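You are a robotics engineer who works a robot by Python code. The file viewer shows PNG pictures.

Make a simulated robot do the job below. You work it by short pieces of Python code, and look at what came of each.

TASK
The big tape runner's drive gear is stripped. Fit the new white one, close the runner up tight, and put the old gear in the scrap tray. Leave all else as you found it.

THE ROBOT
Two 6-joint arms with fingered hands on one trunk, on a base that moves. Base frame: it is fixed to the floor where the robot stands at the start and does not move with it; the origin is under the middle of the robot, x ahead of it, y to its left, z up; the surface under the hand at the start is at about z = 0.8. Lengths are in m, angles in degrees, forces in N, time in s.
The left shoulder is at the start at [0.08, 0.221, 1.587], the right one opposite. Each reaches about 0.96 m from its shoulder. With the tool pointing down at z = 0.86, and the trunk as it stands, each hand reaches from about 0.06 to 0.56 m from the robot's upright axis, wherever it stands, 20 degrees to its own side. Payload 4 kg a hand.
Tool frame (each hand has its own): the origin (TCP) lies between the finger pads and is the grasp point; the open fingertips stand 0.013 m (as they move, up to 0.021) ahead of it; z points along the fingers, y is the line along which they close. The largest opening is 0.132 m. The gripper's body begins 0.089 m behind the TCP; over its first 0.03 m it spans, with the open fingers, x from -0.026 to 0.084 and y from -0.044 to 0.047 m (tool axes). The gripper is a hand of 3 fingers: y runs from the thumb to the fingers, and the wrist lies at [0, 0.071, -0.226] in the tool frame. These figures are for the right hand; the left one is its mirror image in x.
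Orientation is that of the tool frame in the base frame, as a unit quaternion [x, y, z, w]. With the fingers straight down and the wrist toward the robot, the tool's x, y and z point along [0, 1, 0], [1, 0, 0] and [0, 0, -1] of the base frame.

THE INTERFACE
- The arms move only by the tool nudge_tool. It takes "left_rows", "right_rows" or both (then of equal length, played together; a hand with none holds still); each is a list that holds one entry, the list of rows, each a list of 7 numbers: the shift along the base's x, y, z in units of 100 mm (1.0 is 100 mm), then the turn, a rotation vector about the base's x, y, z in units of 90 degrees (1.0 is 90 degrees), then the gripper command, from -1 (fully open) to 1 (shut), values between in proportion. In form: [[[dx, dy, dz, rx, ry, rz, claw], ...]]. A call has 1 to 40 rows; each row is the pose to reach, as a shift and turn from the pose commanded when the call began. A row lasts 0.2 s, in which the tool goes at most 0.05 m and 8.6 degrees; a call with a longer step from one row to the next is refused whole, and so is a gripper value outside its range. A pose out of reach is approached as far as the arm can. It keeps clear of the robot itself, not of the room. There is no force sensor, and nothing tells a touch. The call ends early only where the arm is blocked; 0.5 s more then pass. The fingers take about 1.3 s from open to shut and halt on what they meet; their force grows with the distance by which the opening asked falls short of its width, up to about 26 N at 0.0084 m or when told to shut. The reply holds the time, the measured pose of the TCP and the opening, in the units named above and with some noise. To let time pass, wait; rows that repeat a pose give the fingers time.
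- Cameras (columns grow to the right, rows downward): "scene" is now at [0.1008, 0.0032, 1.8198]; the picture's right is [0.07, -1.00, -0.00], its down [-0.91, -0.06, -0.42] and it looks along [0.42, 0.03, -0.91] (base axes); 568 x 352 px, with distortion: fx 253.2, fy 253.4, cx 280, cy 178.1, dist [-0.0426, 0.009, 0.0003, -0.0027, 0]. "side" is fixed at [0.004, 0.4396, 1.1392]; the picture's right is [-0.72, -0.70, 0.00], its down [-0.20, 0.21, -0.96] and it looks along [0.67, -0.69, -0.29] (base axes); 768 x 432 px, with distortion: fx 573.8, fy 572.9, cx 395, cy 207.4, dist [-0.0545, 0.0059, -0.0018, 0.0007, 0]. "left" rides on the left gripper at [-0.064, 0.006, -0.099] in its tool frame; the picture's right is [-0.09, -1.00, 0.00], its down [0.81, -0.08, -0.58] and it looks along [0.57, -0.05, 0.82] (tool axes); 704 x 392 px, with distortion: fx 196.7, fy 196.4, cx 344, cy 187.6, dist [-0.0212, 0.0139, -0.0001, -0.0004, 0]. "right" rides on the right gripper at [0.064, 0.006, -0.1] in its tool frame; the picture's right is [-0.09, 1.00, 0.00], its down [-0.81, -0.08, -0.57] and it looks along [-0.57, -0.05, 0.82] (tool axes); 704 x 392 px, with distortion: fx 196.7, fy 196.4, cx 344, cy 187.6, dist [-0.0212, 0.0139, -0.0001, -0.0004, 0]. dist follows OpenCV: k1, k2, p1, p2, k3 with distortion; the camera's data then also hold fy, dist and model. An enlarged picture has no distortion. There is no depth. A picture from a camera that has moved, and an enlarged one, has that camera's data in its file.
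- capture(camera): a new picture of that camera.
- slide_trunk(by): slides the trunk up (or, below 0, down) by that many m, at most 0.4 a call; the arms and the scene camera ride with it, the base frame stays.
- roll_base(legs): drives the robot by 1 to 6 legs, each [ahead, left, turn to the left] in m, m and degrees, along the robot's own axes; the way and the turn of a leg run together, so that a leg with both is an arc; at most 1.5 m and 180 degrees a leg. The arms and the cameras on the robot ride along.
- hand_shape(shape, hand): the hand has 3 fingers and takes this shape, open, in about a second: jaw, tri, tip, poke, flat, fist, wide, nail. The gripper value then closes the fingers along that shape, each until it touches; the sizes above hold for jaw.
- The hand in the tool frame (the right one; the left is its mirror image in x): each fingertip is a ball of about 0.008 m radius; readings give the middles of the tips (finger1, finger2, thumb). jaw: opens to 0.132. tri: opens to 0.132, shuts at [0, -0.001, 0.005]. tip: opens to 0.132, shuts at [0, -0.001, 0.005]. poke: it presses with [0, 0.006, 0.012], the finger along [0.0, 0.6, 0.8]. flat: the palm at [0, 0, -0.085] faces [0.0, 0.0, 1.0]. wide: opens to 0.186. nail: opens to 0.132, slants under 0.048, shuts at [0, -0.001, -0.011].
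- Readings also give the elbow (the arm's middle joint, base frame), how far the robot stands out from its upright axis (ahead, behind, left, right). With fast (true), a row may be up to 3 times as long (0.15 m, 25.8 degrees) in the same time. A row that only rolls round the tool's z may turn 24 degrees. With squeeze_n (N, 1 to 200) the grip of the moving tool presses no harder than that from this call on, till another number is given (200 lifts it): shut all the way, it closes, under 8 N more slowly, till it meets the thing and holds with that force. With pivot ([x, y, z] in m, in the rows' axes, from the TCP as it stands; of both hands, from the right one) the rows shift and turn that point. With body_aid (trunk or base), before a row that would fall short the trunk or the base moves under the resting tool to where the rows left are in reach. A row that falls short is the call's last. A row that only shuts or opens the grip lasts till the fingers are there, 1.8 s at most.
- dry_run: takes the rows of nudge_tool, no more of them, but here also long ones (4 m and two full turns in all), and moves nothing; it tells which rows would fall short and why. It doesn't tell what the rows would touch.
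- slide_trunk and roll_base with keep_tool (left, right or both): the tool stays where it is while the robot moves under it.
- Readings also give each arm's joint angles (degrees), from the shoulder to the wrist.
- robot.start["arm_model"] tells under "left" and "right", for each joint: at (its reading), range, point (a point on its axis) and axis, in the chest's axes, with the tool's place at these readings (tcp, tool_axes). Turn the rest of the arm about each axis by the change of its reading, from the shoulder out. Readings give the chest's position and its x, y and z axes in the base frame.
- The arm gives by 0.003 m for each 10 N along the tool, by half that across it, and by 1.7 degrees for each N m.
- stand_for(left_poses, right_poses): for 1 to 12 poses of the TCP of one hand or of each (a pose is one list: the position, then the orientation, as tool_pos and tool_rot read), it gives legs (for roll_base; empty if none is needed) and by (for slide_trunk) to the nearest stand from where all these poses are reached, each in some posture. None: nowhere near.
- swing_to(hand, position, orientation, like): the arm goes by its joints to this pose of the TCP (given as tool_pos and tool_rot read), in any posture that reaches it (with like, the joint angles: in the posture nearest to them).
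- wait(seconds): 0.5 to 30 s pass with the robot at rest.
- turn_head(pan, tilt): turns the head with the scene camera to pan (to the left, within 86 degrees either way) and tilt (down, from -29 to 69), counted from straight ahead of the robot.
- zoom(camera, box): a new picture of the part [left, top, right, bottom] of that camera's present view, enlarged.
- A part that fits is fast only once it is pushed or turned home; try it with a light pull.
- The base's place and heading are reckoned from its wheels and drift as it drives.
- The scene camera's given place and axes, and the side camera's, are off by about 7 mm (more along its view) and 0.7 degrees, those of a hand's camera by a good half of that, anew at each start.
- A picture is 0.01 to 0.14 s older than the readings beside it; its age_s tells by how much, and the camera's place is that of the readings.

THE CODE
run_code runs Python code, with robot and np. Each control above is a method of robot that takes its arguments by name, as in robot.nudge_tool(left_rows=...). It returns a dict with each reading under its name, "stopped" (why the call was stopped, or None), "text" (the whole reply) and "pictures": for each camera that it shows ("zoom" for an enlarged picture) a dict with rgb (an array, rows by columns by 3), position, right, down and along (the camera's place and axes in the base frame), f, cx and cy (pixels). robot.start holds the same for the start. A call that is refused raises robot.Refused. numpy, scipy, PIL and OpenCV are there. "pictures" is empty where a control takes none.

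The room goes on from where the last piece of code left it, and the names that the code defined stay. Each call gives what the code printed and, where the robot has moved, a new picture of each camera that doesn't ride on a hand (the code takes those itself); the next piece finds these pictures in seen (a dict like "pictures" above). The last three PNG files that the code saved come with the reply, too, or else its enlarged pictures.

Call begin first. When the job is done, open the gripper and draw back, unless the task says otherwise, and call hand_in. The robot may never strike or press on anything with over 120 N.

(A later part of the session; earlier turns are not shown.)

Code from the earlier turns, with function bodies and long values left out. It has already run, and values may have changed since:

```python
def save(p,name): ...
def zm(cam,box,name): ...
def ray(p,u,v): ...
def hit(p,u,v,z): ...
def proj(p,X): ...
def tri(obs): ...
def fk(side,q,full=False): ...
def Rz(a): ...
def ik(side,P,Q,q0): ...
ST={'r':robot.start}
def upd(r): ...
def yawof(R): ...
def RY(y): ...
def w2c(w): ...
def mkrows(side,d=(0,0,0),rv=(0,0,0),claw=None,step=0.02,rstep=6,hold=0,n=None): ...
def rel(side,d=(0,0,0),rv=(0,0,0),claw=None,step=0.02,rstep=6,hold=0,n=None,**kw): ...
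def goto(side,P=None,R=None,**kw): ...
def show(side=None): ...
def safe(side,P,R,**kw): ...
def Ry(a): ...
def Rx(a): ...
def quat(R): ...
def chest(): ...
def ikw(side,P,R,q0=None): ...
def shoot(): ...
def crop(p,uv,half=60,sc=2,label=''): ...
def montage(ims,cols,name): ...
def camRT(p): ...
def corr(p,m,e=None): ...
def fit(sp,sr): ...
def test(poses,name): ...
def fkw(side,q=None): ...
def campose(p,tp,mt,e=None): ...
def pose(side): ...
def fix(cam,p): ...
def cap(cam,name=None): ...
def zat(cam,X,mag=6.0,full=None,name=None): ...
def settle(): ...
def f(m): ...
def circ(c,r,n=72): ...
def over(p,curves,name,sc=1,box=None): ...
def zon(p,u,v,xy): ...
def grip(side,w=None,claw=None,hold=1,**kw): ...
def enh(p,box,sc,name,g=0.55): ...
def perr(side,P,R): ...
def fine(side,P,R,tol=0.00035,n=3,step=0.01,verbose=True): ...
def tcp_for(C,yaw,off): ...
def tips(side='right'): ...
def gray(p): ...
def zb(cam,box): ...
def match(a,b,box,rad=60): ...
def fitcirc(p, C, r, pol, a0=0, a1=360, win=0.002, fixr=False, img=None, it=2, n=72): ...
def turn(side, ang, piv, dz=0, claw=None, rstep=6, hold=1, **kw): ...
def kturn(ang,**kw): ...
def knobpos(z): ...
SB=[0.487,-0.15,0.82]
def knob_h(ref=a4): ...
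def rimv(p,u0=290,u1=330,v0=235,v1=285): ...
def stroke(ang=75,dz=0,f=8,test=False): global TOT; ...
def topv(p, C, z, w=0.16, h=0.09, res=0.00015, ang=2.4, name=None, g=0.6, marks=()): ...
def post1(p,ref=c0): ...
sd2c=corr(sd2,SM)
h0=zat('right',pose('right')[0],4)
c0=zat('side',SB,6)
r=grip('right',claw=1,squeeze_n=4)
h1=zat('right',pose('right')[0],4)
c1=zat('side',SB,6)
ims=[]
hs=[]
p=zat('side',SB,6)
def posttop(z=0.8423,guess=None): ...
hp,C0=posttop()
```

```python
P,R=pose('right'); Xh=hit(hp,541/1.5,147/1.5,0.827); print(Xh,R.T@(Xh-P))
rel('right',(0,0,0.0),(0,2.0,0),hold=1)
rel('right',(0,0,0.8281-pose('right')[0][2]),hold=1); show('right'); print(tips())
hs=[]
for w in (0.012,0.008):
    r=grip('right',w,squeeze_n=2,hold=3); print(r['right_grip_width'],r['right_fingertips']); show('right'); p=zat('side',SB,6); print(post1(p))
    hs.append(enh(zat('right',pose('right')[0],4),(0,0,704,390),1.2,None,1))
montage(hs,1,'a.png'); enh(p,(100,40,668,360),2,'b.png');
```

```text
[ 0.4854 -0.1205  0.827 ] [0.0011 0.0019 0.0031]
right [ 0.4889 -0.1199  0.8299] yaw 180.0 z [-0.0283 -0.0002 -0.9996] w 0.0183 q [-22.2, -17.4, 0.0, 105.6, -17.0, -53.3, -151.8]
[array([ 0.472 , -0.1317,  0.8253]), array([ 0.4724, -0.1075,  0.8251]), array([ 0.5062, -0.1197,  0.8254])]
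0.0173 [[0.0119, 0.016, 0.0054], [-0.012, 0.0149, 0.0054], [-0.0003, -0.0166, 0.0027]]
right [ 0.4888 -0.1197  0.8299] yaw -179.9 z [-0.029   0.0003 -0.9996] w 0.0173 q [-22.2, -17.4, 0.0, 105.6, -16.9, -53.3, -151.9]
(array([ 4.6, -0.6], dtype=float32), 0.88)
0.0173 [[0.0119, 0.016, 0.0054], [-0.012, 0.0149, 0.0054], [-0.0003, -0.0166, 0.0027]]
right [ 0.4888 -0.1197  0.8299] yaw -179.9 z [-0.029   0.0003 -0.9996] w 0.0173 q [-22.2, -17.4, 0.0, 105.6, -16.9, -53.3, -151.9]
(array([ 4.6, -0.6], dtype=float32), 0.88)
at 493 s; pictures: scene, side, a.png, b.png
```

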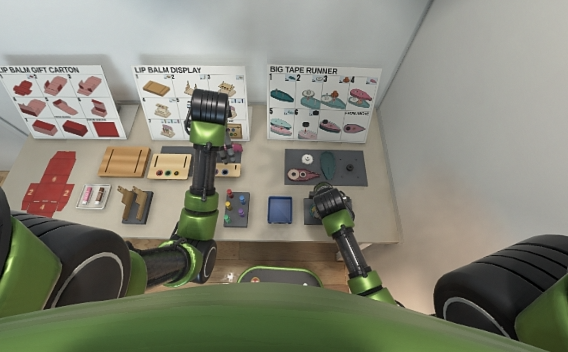

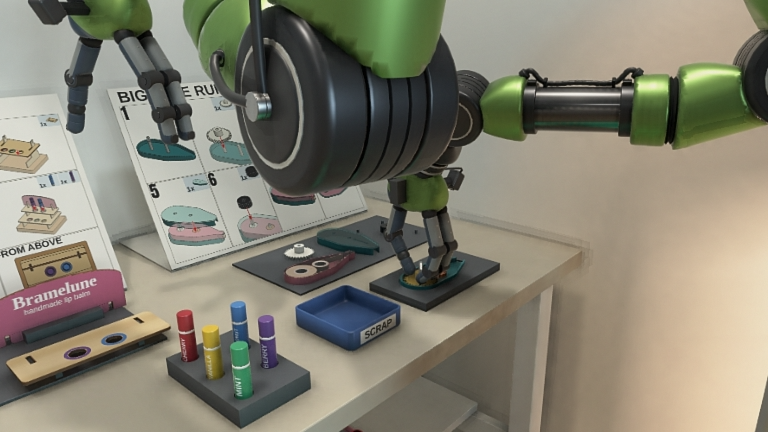

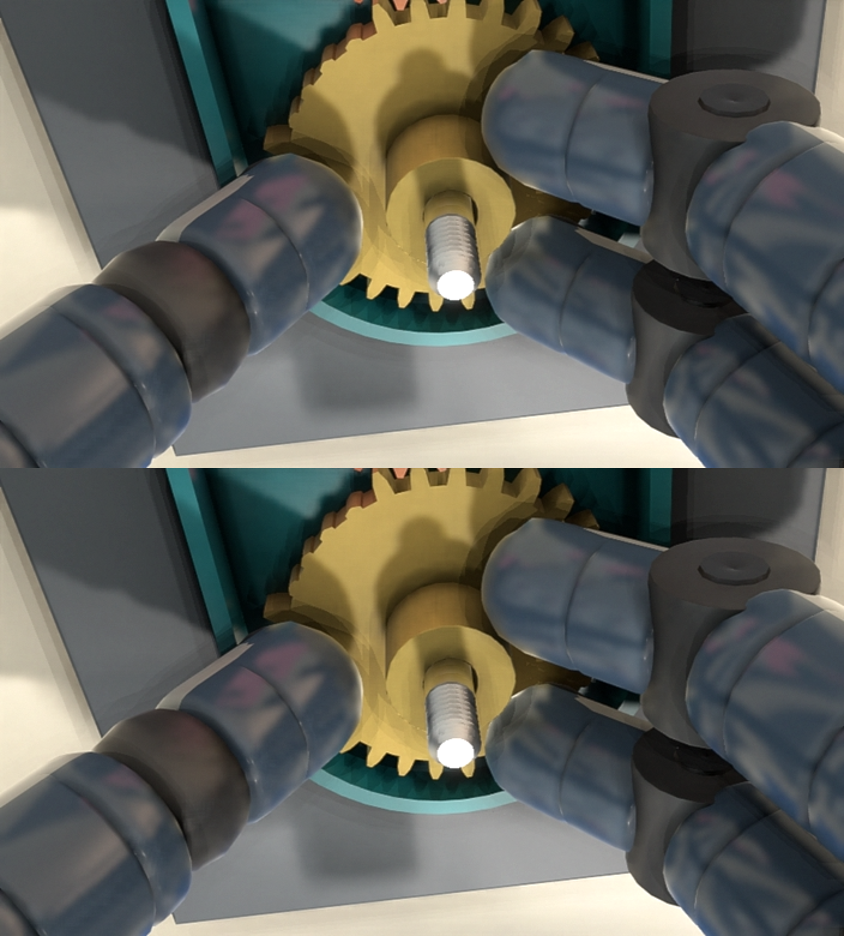

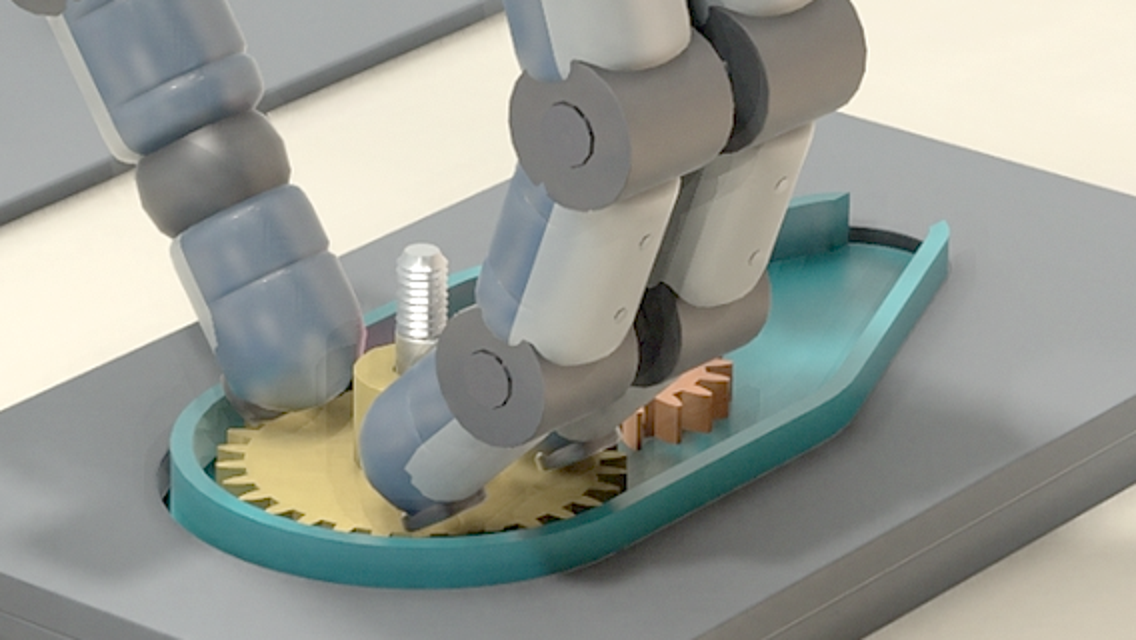

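```python
rel('right',(-0.001,-0.0005,0.0018),claw=w2c(0.018),hold=3); show('right'); print(tips())
hs=[]
for w in (0.012,0.007):
    r=grip('right',w,squeeze_n=2,hold=3); print(r['right_grip_width'],r['right_fingertips']); show('right'); p=zat('side',SB,6); print(post1(p)); print(tips())
    hs.append(enh(zat('right',pose('right')[0],4),(0,0,704,390),1.2,None,1))
montage(hs,1,'a.png'); enh(p,(100,40,668,360),2,'b.png');
```

```text
right [ 0.4878 -0.1199  0.8305] yaw -179.9 z [-0.0311  0.0002 -0.9995] w 0.018 q [-22.2, -17.5, 0.0, 105.8, -16.8, -53.5, -152.0]
[array([ 0.4699, -0.1321,  0.8256]), array([ 0.4711, -0.1077,  0.8255]), array([ 0.5058, -0.1194,  0.8256])]
0.0159 [[0.0119, 0.0162, 0.0054], [-0.0118, 0.0144, 0.0047], [0.0003, -0.0173, 0.0037]]
right [ 0.4878 -0.1199  0.8305] yaw -179.9 z [-0.0311  0.0002 -0.9995] w 0.0159 q [-22.2, -17.5, 0.0, 105.8, -16.8, -53.5, -152.0]
(array([ 4.8, -0.7], dtype=float32), 0.91)
[array([ 0.4714, -0.1318,  0.8256]), array([ 0.4732, -0.1081,  0.8262]), array([ 0.5049, -0.1202,  0.8262])]
0.0159 [[0.0119, 0.0162, 0.0054], [-0.0118, 0.0144, 0.0047], [0.0003, -0.0173, 0.0037]]
right [ 0.4878 -0.1199  0.8305] yaw -179.9 z [-0.0311  0.0002 -0.9995] w 0.0159 q [-22.2, -17.5, 0.0, 105.8, -16.8, -53.5, -152.0]
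(array([ 4.9, -0.7], dtype=float32), 0.92)
[array([ 0.4714, -0.1318,  0.8256]), array([ 0.4732, -0.1081,  0.8262]), array([ 0.5049, -0.1202,  0.8262])]
at 506 s; pictures: scene, side, a.png, b.png
```

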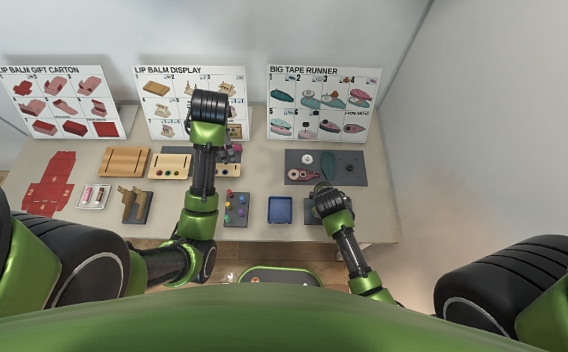

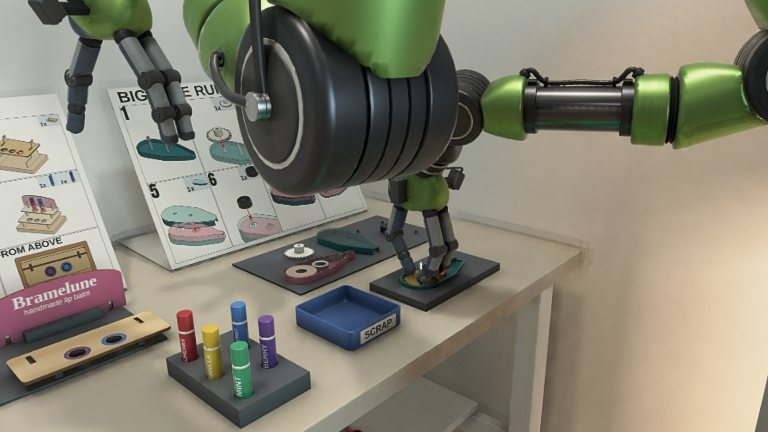

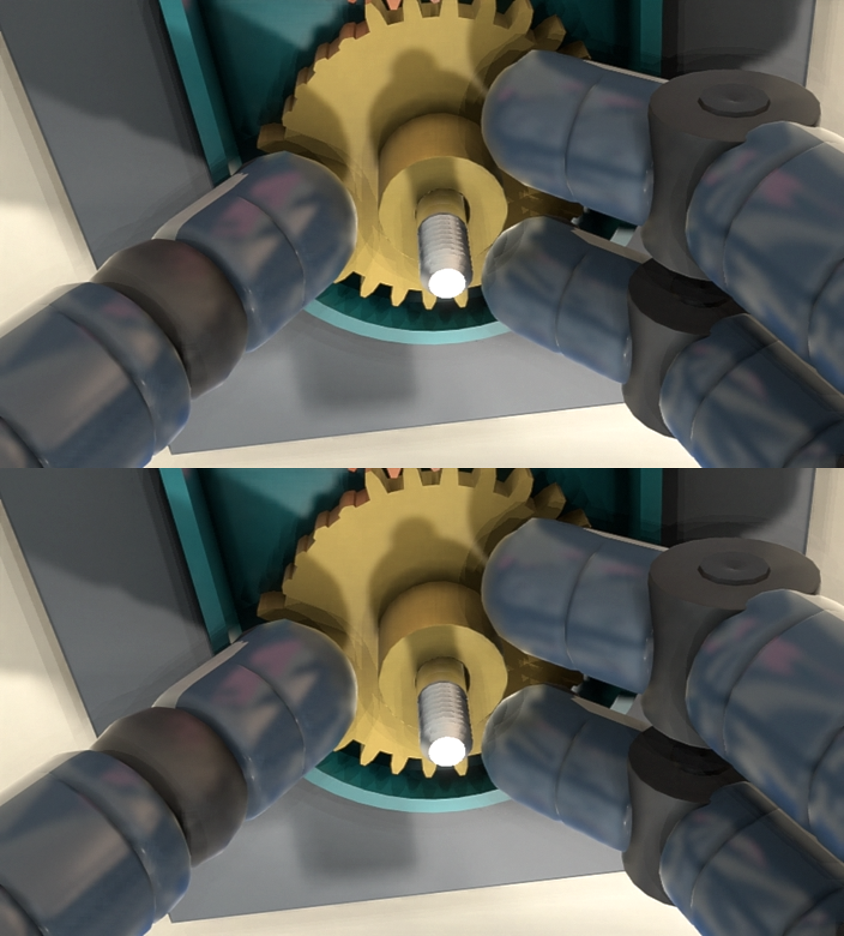

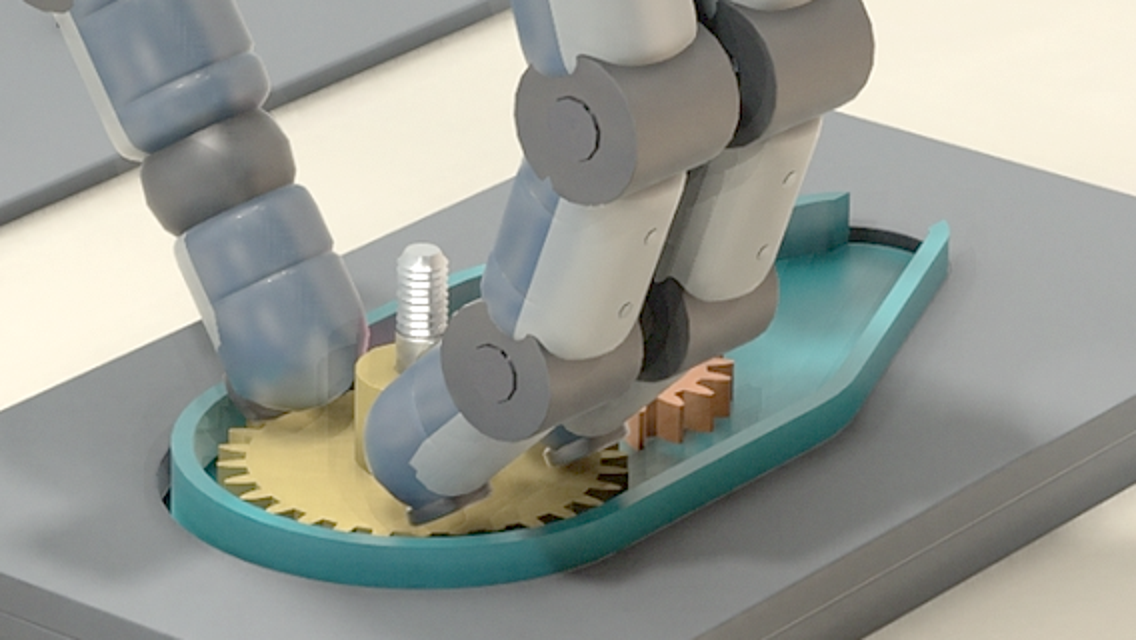

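```python
rel('right',(-0.001,0,0.0008),claw=w2c(0.02),hold=3); show('right'); print(tips())
hs=[]
r=grip('right',claw=1,squeeze_n=2,hold=3); print(r['right_grip_width'],r['right_fingertips']); show('right'); p=zat('side',SB,6); print(post1(p)); print(tips())
hs.append(enh(zat('right',pose('right')[0],4),(0,0,704,390),1.2,None,1))
r=upd(robot.wait(seconds=2)); print(r['right_grip_width'],r['right_fingertips'])
hs.append(enh(zat('right',pose('right')[0],4),(0,0,704,390),1.2,None,1)); p=zat('side',SB,6)
montage(hs,1,'a.png'); enh(p,(100,40,668,360),2,'b.png');
```

```text
right [ 0.4851 -0.1196  0.8308] yaw -179.9 z [-0.0329 -0.0011 -0.9995] w 0.0203 q [-22.5, -17.8, 0.0, 106.1, -17.0, -53.7, -151.7]
[array([ 0.4671, -0.1315,  0.8264]), array([ 0.4669, -0.1078,  0.826 ]), array([ 0.5043, -0.1195,  0.8253])]
0.0118 [[0.0121, 0.0099, 0.0049], [-0.0123, 0.0079, 0.0043], [0.0004, -0.0182, 0.0032]]
right [ 0.4844 -0.1205  0.83  ] yaw 180.0 z [-0.036  -0.0024 -0.9993] w 0.0118 q [-22.4, -17.8, 0.0, 106.0, -17.0, -53.8, -151.7]
(array([ 4.8, -0.8], dtype=float32), 0.91)
[array([ 0.4744, -0.1326,  0.8255]), array([ 0.4764, -0.1082,  0.8259]), array([ 0.5025, -0.121 ,  0.8261])]
0.0118 [[0.0121, 0.0099, 0.0049], [-0.0123, 0.0079, 0.0043], [0.0004, -0.0182, 0.0032]]
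at 513 s; pictures: scene, side, a.png, b.png
```

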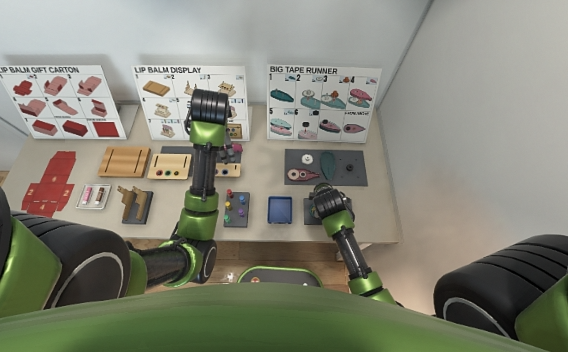

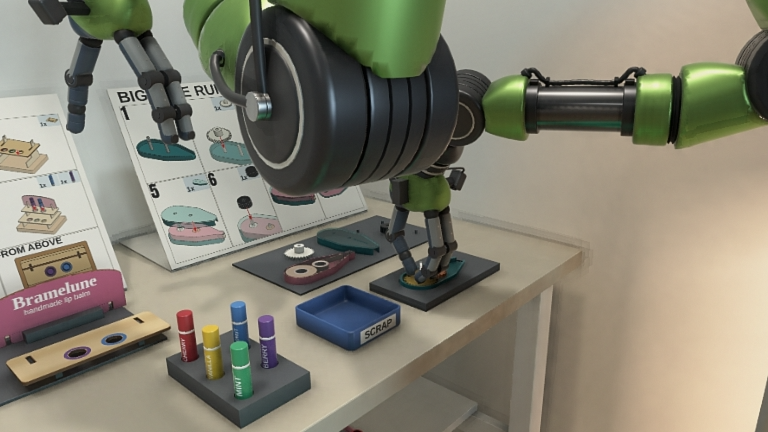

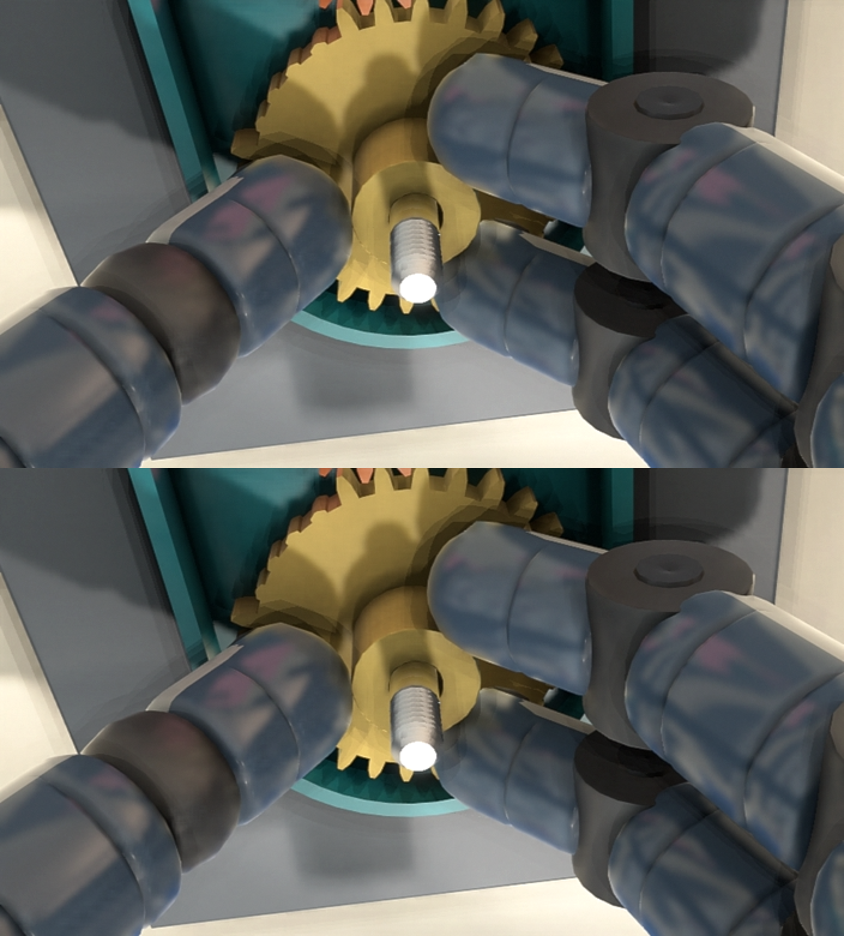

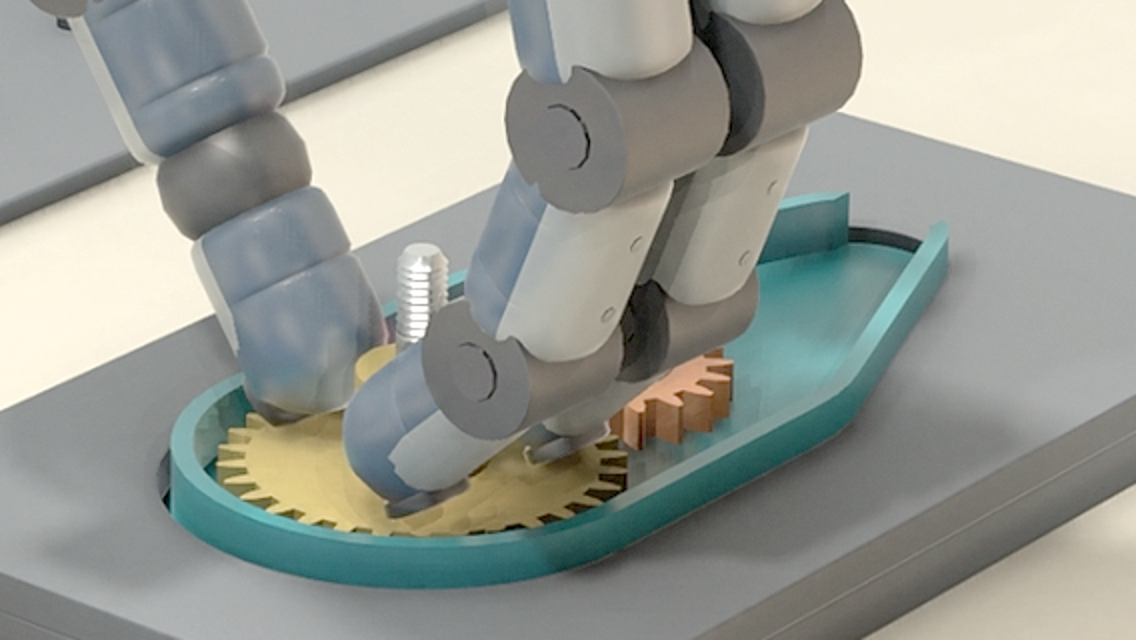

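```python
ims=[];hs=[]
for i in range(6):
    rel('right',(0,0,0.0015),step=0.001,hold=1); p=zat('side',SB,6); s,m=post1(p); print(pose('right')[0],s,m,ST['r']['right_grip_width'],ST['r']['right_fingertips'])
    if i in(2,5) or s[1]<-4: ims.append(enh(p,(100,40,668,360),1.6,None)); hs.append(enh(zat('right',pose('right')[0],4),(0,0,704,390),1.2,None,1))
    if s[1]<-4: break
montage(ims,1,'a.png'); montage(hs,1,'b.png')
```

```text
[ 0.4847 -0.1202  0.8309] [ 4.8 -0.8] 0.91 0.0119 [[0.0121, 0.0099, 0.0049], [-0.0123, 0.0079, 0.0043], [0.0003, -0.0175, 0.0027]]
[ 0.4858 -0.1199  0.8326] [ 1.4 -1.8] 0.88 0.011 [[0.0113, 0.0091, 0.0052], [-0.0123, 0.0079, 0.0043], [0.0001, -0.018, 0.0037]]
[ 0.4853 -0.1203  0.8333] [ 1.  -2.2] 0.88 0.011 [[0.0113, 0.0091, 0.0052], [-0.0123, 0.0079, 0.0043], [0.0001, -0.018, 0.0037]]
[ 0.4845 -0.1209  0.8346] [ 1.1 -2.2] 0.82 0.011 [[0.0113, 0.0091, 0.0052], [-0.0123, 0.0079, 0.0043], [0.0001, -0.018, 0.0037]]
[ 0.4845 -0.1197  0.837 ] [ 0.5 -2.1] 0.66 0.011 [[0.0113, 0.0091, 0.0052], [-0.0123, 0.0079, 0.0043], [0.0001, -0.018, 0.0037]]
[ 0.4855 -0.1201  0.8389] [ 0.4 -2.1] 0.52 0.0104 [[0.0113, 0.0091, 0.0052], [-0.0123, 0.0079, 0.0043], [-0.0004, -0.0176, 0.0044]]
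at 518 s; pictures: scene, side, a.png, b.png
```

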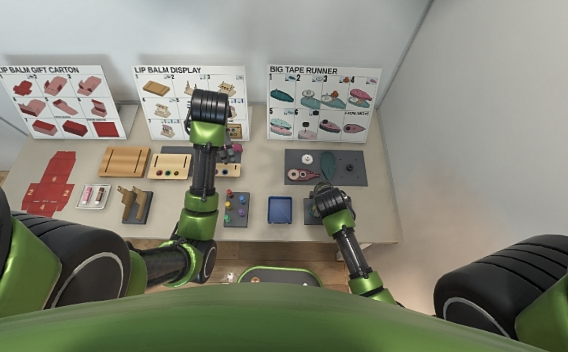

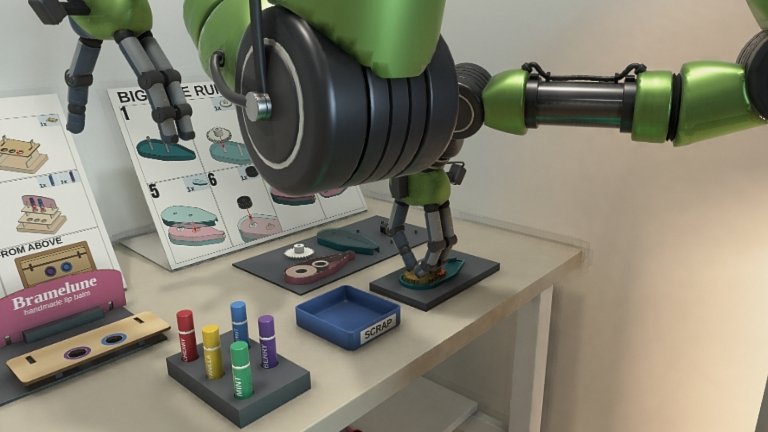

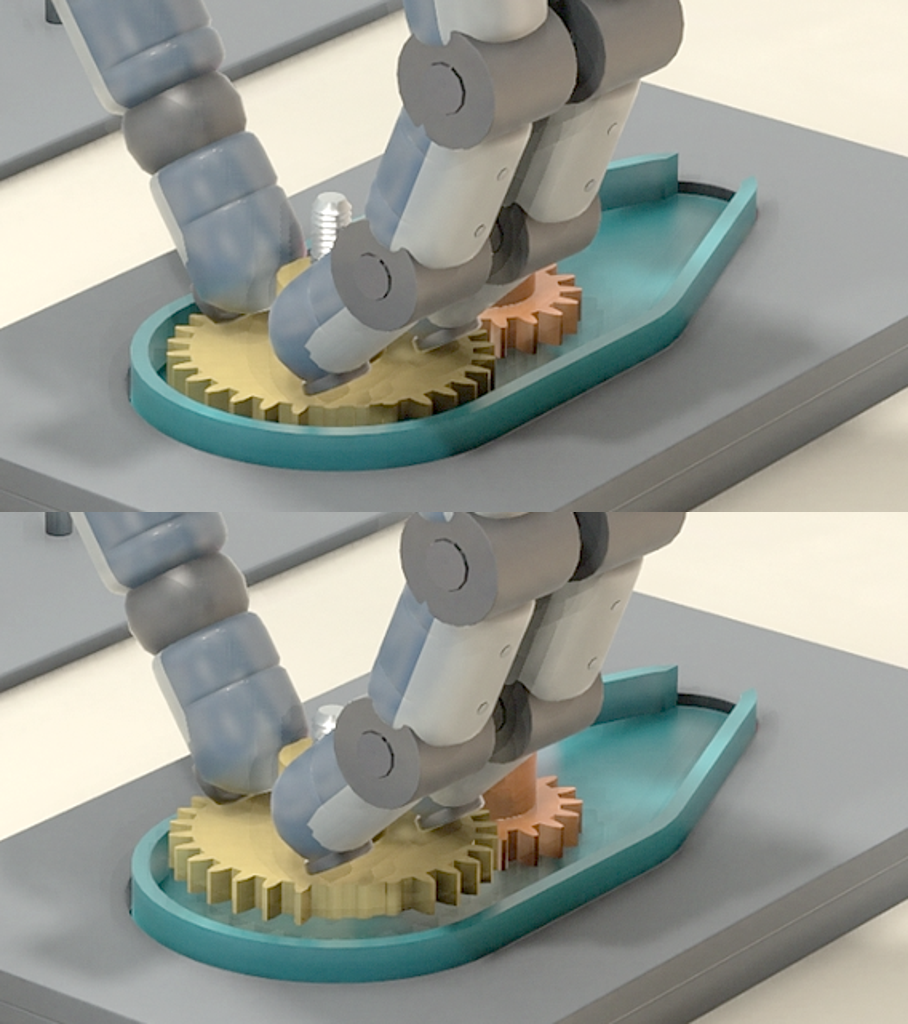

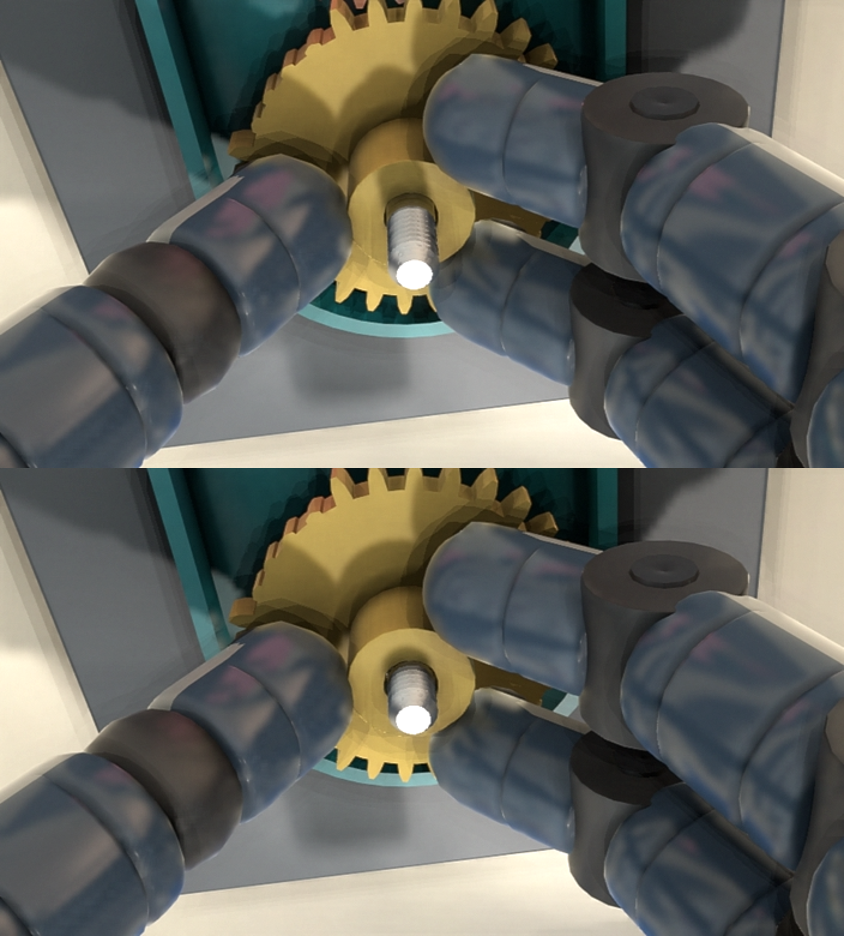

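```python
refb=p
def basemove(p,ref):
    a,ma=match(ref,p,(178,262,260,318),20); b,mb=match(ref,p,(520,128,585,185),20); return np.round(a,1),round(ma,2),np.round(b,1),round(mb,2)
ims=[];hs=[]
for i in range(12):
    rel('right',(0,0,0.0025),step=0.001,hold=1); p=zat('side',SB,6); bm=basemove(p,refb); print(pose('right')[0],bm,ST['r']['right_grip_width'])
    bad=bm[0][1]<-4 or bm[2][1]<-4
    if i in(3,7,11) or bad: ims.append(enh(p,(100,0,668,360),1.3,None)); hs.append(enh(zat('right',pose('right')[0],4),(0,0,704,390),1.0,None,1))
    if bad: break
montage(ims,1,'a.png'); montage(hs,1,'b.png')
```

```text
[ 0.4859 -0.1203  0.8419] (array([-0.7, -0.9], dtype=float32), 0.63, array([ 0., -0.], dtype=float32), 1.0) 0.01
[ 0.4855 -0.1213  0.8431] (array([ 0.2, -1.3], dtype=float32), 0.58, array([ 0.5, -0. ], dtype=float32), 0.98) 0.0079
[ 0.4848 -0.1208  0.845 ] (array([ 0.8, -0.8], dtype=float32), 0.52, array([ 0.5, -0.3], dtype=float32), 0.98) 0.0085
[ 0.4849 -0.1208  0.848 ] (array([ 1. , -0.7], dtype=float32), 0.52, array([ 0.3, -0.1], dtype=float32), 0.99) 0.0085
[ 0.485  -0.1198  0.8505] (array([0.9, 0.1], dtype=float32), 0.54, array([-0.2, -0.2], dtype=float32), 0.99) 0.0085
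[ 0.4846 -0.1205  0.8524] (array([1.1, 0. ], dtype=float32), 0.54, array([-0.1, -0.2], dtype=float32), 0.99) 0.0085
[ 0.4846 -0.1215  0.8555] (array([ 2.4, -0.4], dtype=float32), 0.52, array([ 0.2, -0.2], dtype=float32), 0.98) 0.0084
[ 0.4841 -0.1217  0.8586] (array([ 3.2, -0. ], dtype=float32), 0.53, array([ 0.3, -0.2], dtype=float32), 0.97) 0.0084
[ 0.4848 -0.1199  0.8607] (array([ 3.3, -0.1], dtype=float32), 0.52, array([ 0.3, -0.1], dtype=float32), 0.98) 0.0084
[ 0.4842 -0.1203  0.8621] (array([ 3.3, -0.1], dtype=float32), 0.52, array([ 0.3, -0.1], dtype=float32), 0.98) 0.0084
[ 0.4853 -0.12    0.8655] (array([ 3.3, -0.1], dtype=float32), 0.53, array([ 0.3, -0.1], dtype=float32), 0.98) 0.0084
[ 0.4848 -0.1206  0.8687] (array([ 3.3, -0.1], dtype=float32), 0.54, array([ 0.3, -0.2], dtype=float32), 0.97) 0.0084
at 529 s; pictures: scene, side, a.png, b.png
```

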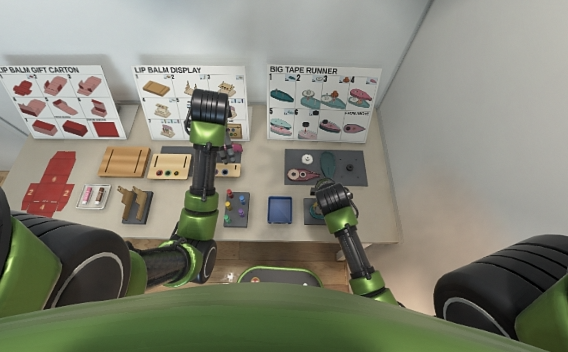

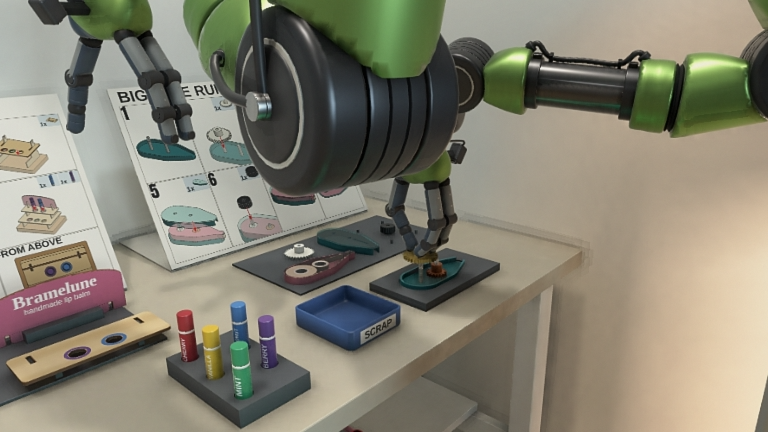

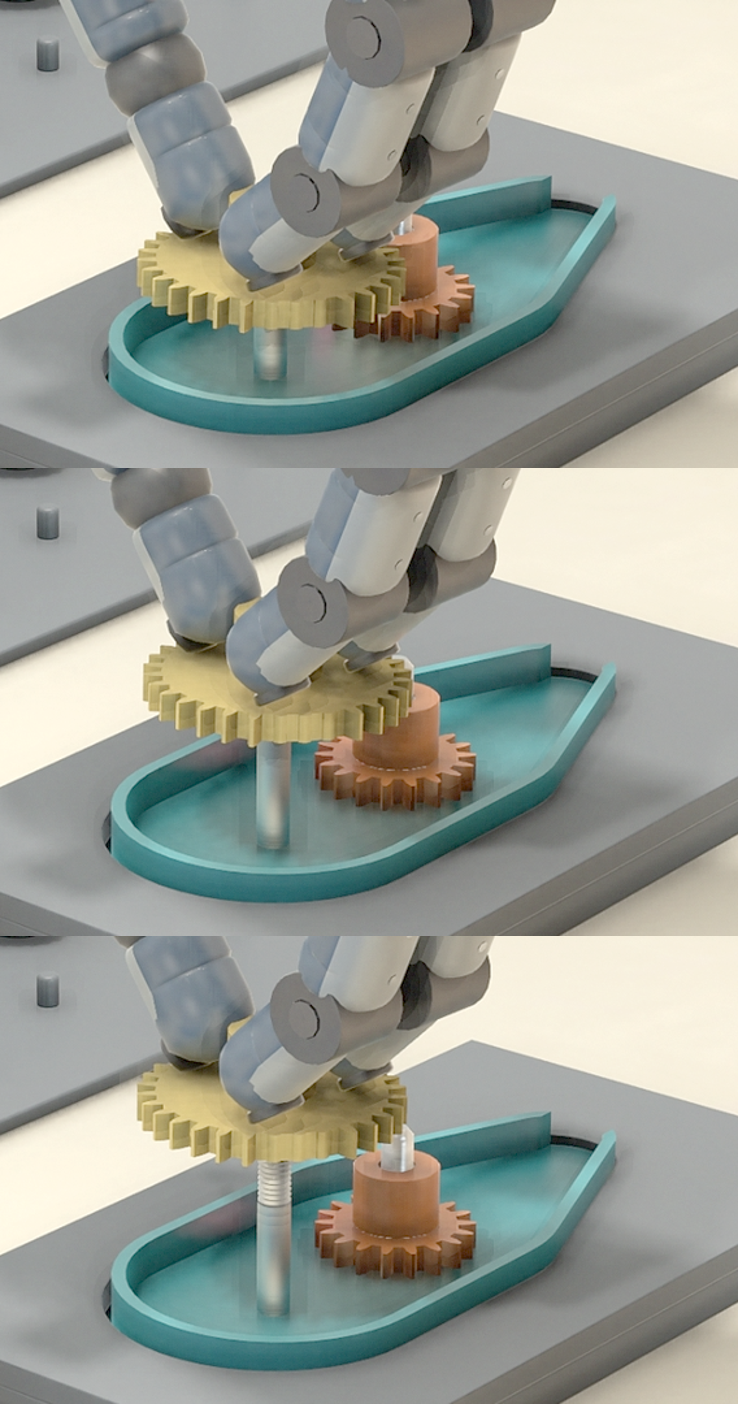

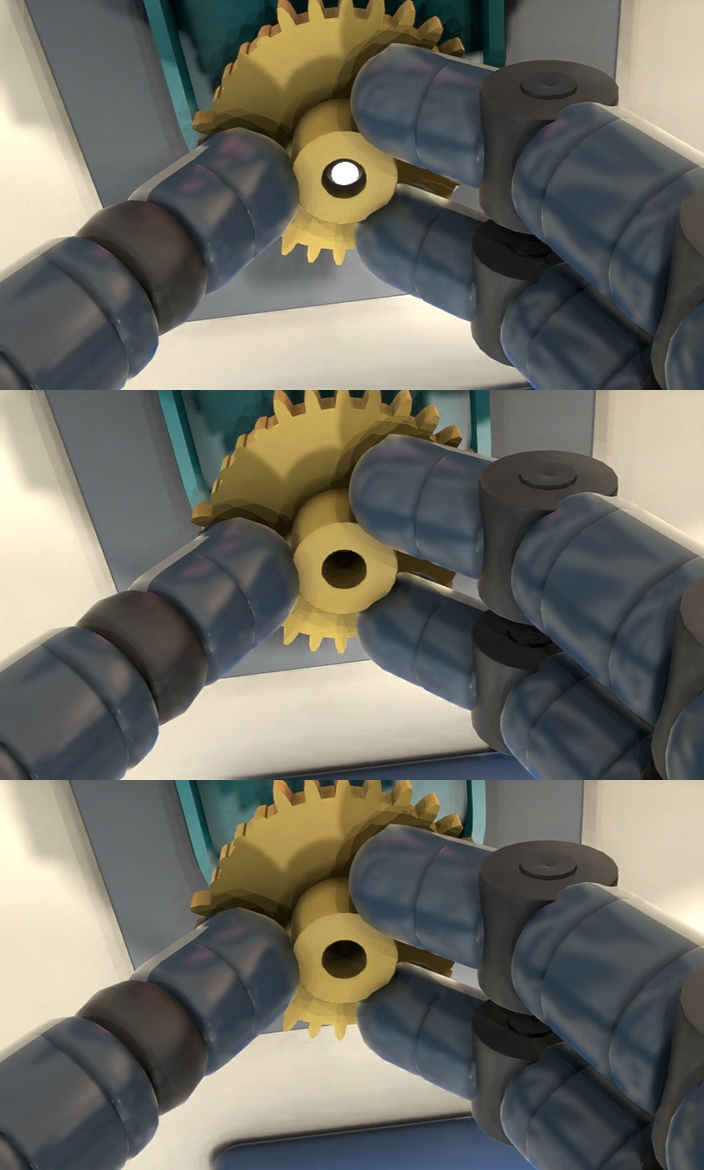

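```python
OLDREF={'side':zat('side',SB,6),'hand':zat('right',pose('right')[0],4),'pose':pose('right')}
rel('right',(0,0,0.012),step=0.004)
tr=[hit(sd2c,*uv,0.826) for uv in ((243,348),(415,277),(600,345))]; print(tr)
TC=(tr[0]+tr[2])/2; print(TC)
R=pose('right')[1]
safe('right',[TC[0],TC[1],0.875],R,step=0.008); 
goto('right',[TC[0],TC[1],0.85],step=0.005,hold=1); show('right')
zat('right',pose('right')[0]-[0,0,0.03],1.8,name='a.png'); p=zat('side',[TC[0],TC[1],0.825],5,name='b.png')
```

```text
[array([0.5284, 0.0602, 0.826 ]), array([ 0.529 , -0.0226,  0.826 ]), array([ 0.4366, -0.0286,  0.826 ])]
[0.4825 0.0158 0.826 ]
right [0.4825 0.015  0.8483] yaw -180.0 z [-0.0399 -0.0035 -0.9992] w 0.0082 q [-44.3, -6.7, 0.0, 99.4, -27.8, -66.6, -130.5]
at 536 s; pictures: scene, side, a.png, b.png
```

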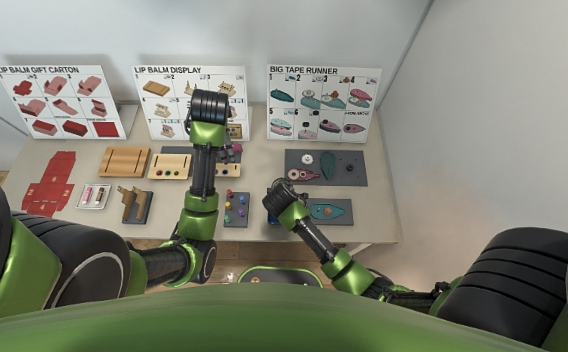

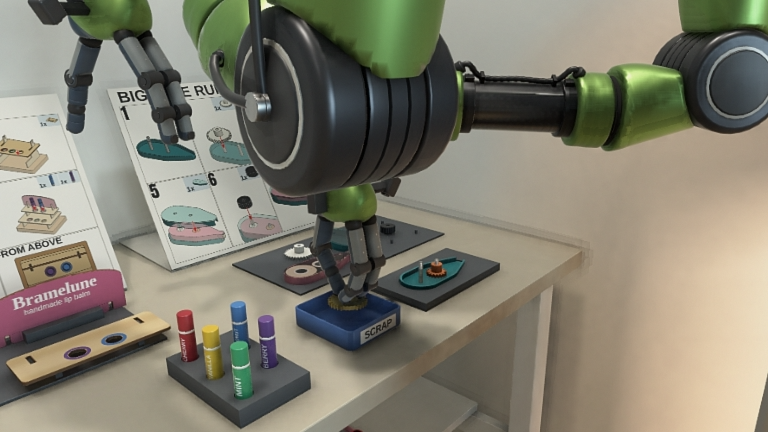

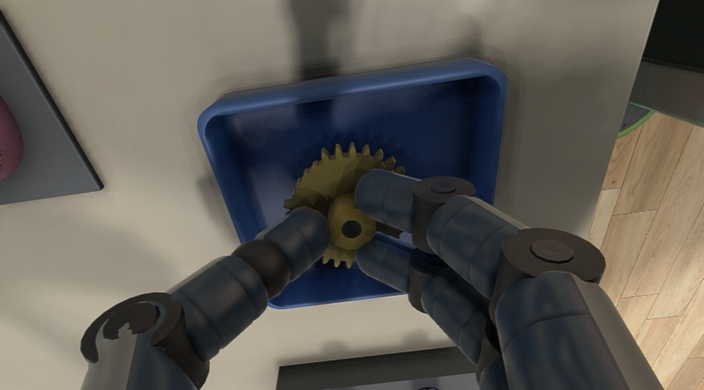

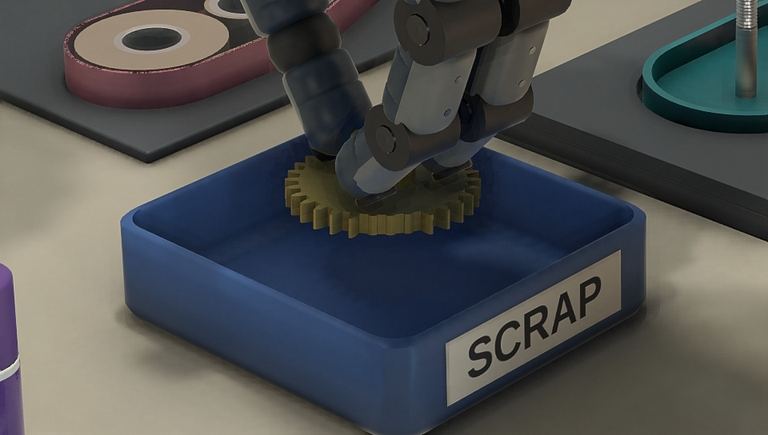

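```python
rel('right',(0,0,0.8262-pose('right')[0][2]),step=0.003,hold=1); show('right')
grip('right',0.02,squeeze_n=4,hold=2); rel('right',(0,0,0.055),step=0.008)
t1=zat('right',[TC[0],TC[1],0.81],2.5,name='a.png')
grip('right',0.05)
safe('right',[0.487,-0.115,0.875],RY(180)); settle(); show('right')
ob1=zat('right',[0.486,-0.14,0.815],3.2)
topv(ob1,[0.486,-0.14],0.8155,w=0.1,h=0.07,res=0.0001,ang=0,name='b.png');
safe('right',[0.704,-0.06,0.87],RY(180)); settle(); show('right')
ng1=zat('right',[0.704,-0.0785,0.811],4)
topv(ng1,[0.704,-0.0785],0.8112,w=0.07,h=0.07,res=0.0001,ang=0,name='c.png',g=1);
```

```text
right [0.4829 0.0159 0.8269] yaw -180.0 z [-0.0383 -0.0032 -0.9993] w 0.0081 q [-44.4, -6.3, 0.0, 95.4, -28.7, -63.4, -128.5]
right [ 0.4863 -0.1146  0.8749] yaw -179.9 z [ 0.0026  0.0006 -1.    ] w 0.0497 q [-24.0, -19.0, 0.0, 114.0, -17.7, -58.7, -151.8]
right [ 0.7043 -0.0598  0.8705] yaw 180.0 z [ 0.0024  0.0003 -1.    ] w 0.0496 q [-19.4, 15.7, 0.0, 75.8, -15.3, -54.1, -155.7]
at 548 s; pictures: scene, side, a.png, b.png, c.png
```

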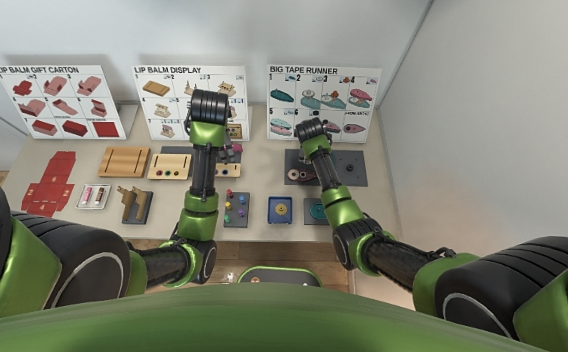

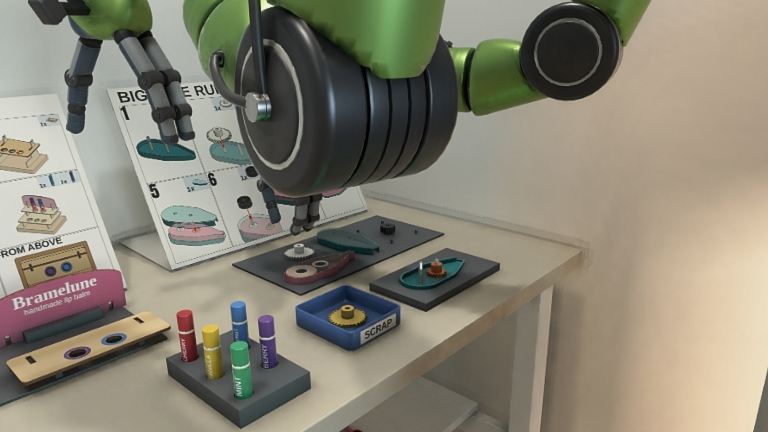

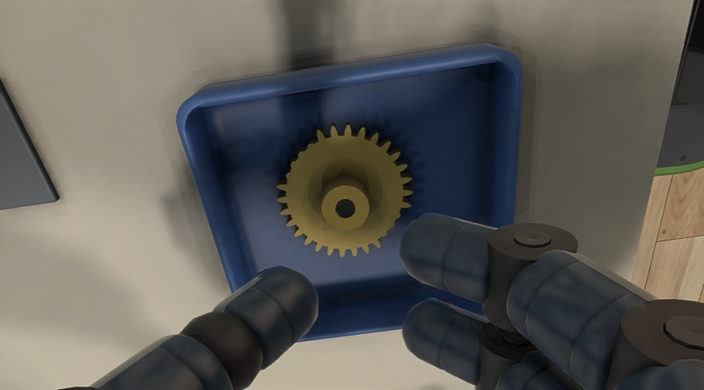

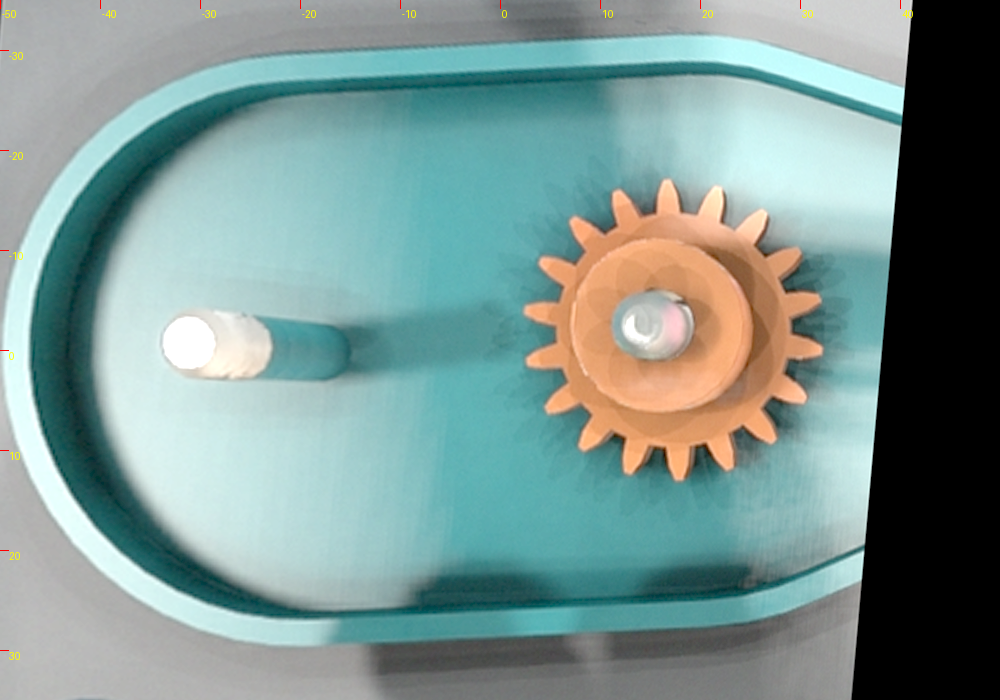

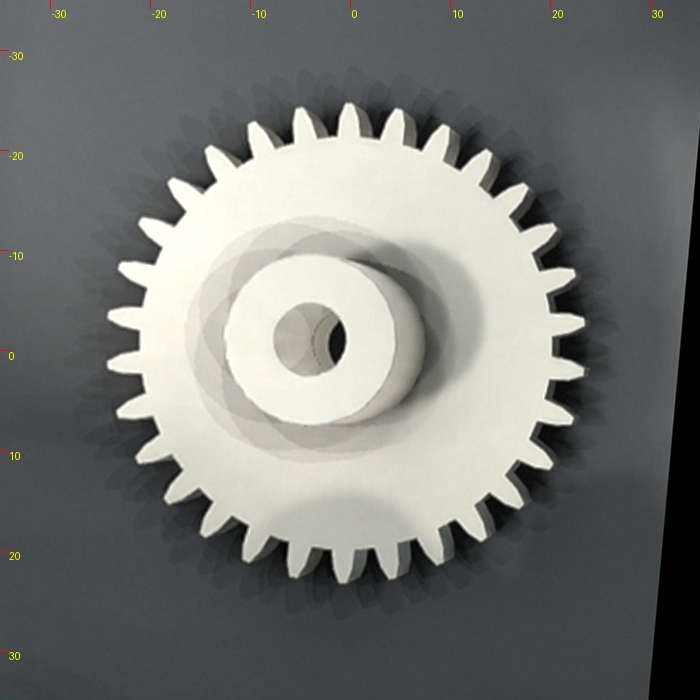

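```python
NG=np.array([0.7047,-0.0781,0.0]); RG=Ry(2.0)@RY(180)
grip('right',0.022,squeeze_n=4)
GOFF=np.array([0,0.001,0])
fine('right',NG+[0,0,0.85]-RG@GOFF,RG,n=1)
fine('right',NG+[0,0,0.834]-RG@GOFF,RG,n=1,step=0.004)
def hubin(z,guess):
    P,R=pose('right'); p=zat('right',[guess[0],guess[1],z],5)
    C,r,e=fitcirc(p,[guess[0],guess[1],z],0.0034,1,win=0.0018); 
    return p,C,r,e,R.T@(C-P)
p,C,r,e,t=hubin(0.8228,NG); print(C,r,e,t); over(p,[circ(C,r),circ(C,0.008)]+[[x] for x in tips()],'a.png',1.4)
s=zat('side',[0.69,-0.0785,0.815],6); enh(s,(100,40,668,360),2,'b.png');
```

```text
fine [-0.16 -0.29  0.62  0.46] [ 0.71 -0.51 -0.19  0.35]
fine [-0.2   1.41 -0.98  0.36] [-0.2  -0.51 -0.32  0.27]
[ 0.7045 -0.0773  0.8228] 0.003398314649545103 0.033173925932453385 [-0.0003  0.001   0.0115]
at 553 s; pictures: scene, side, a.png, b.png
```

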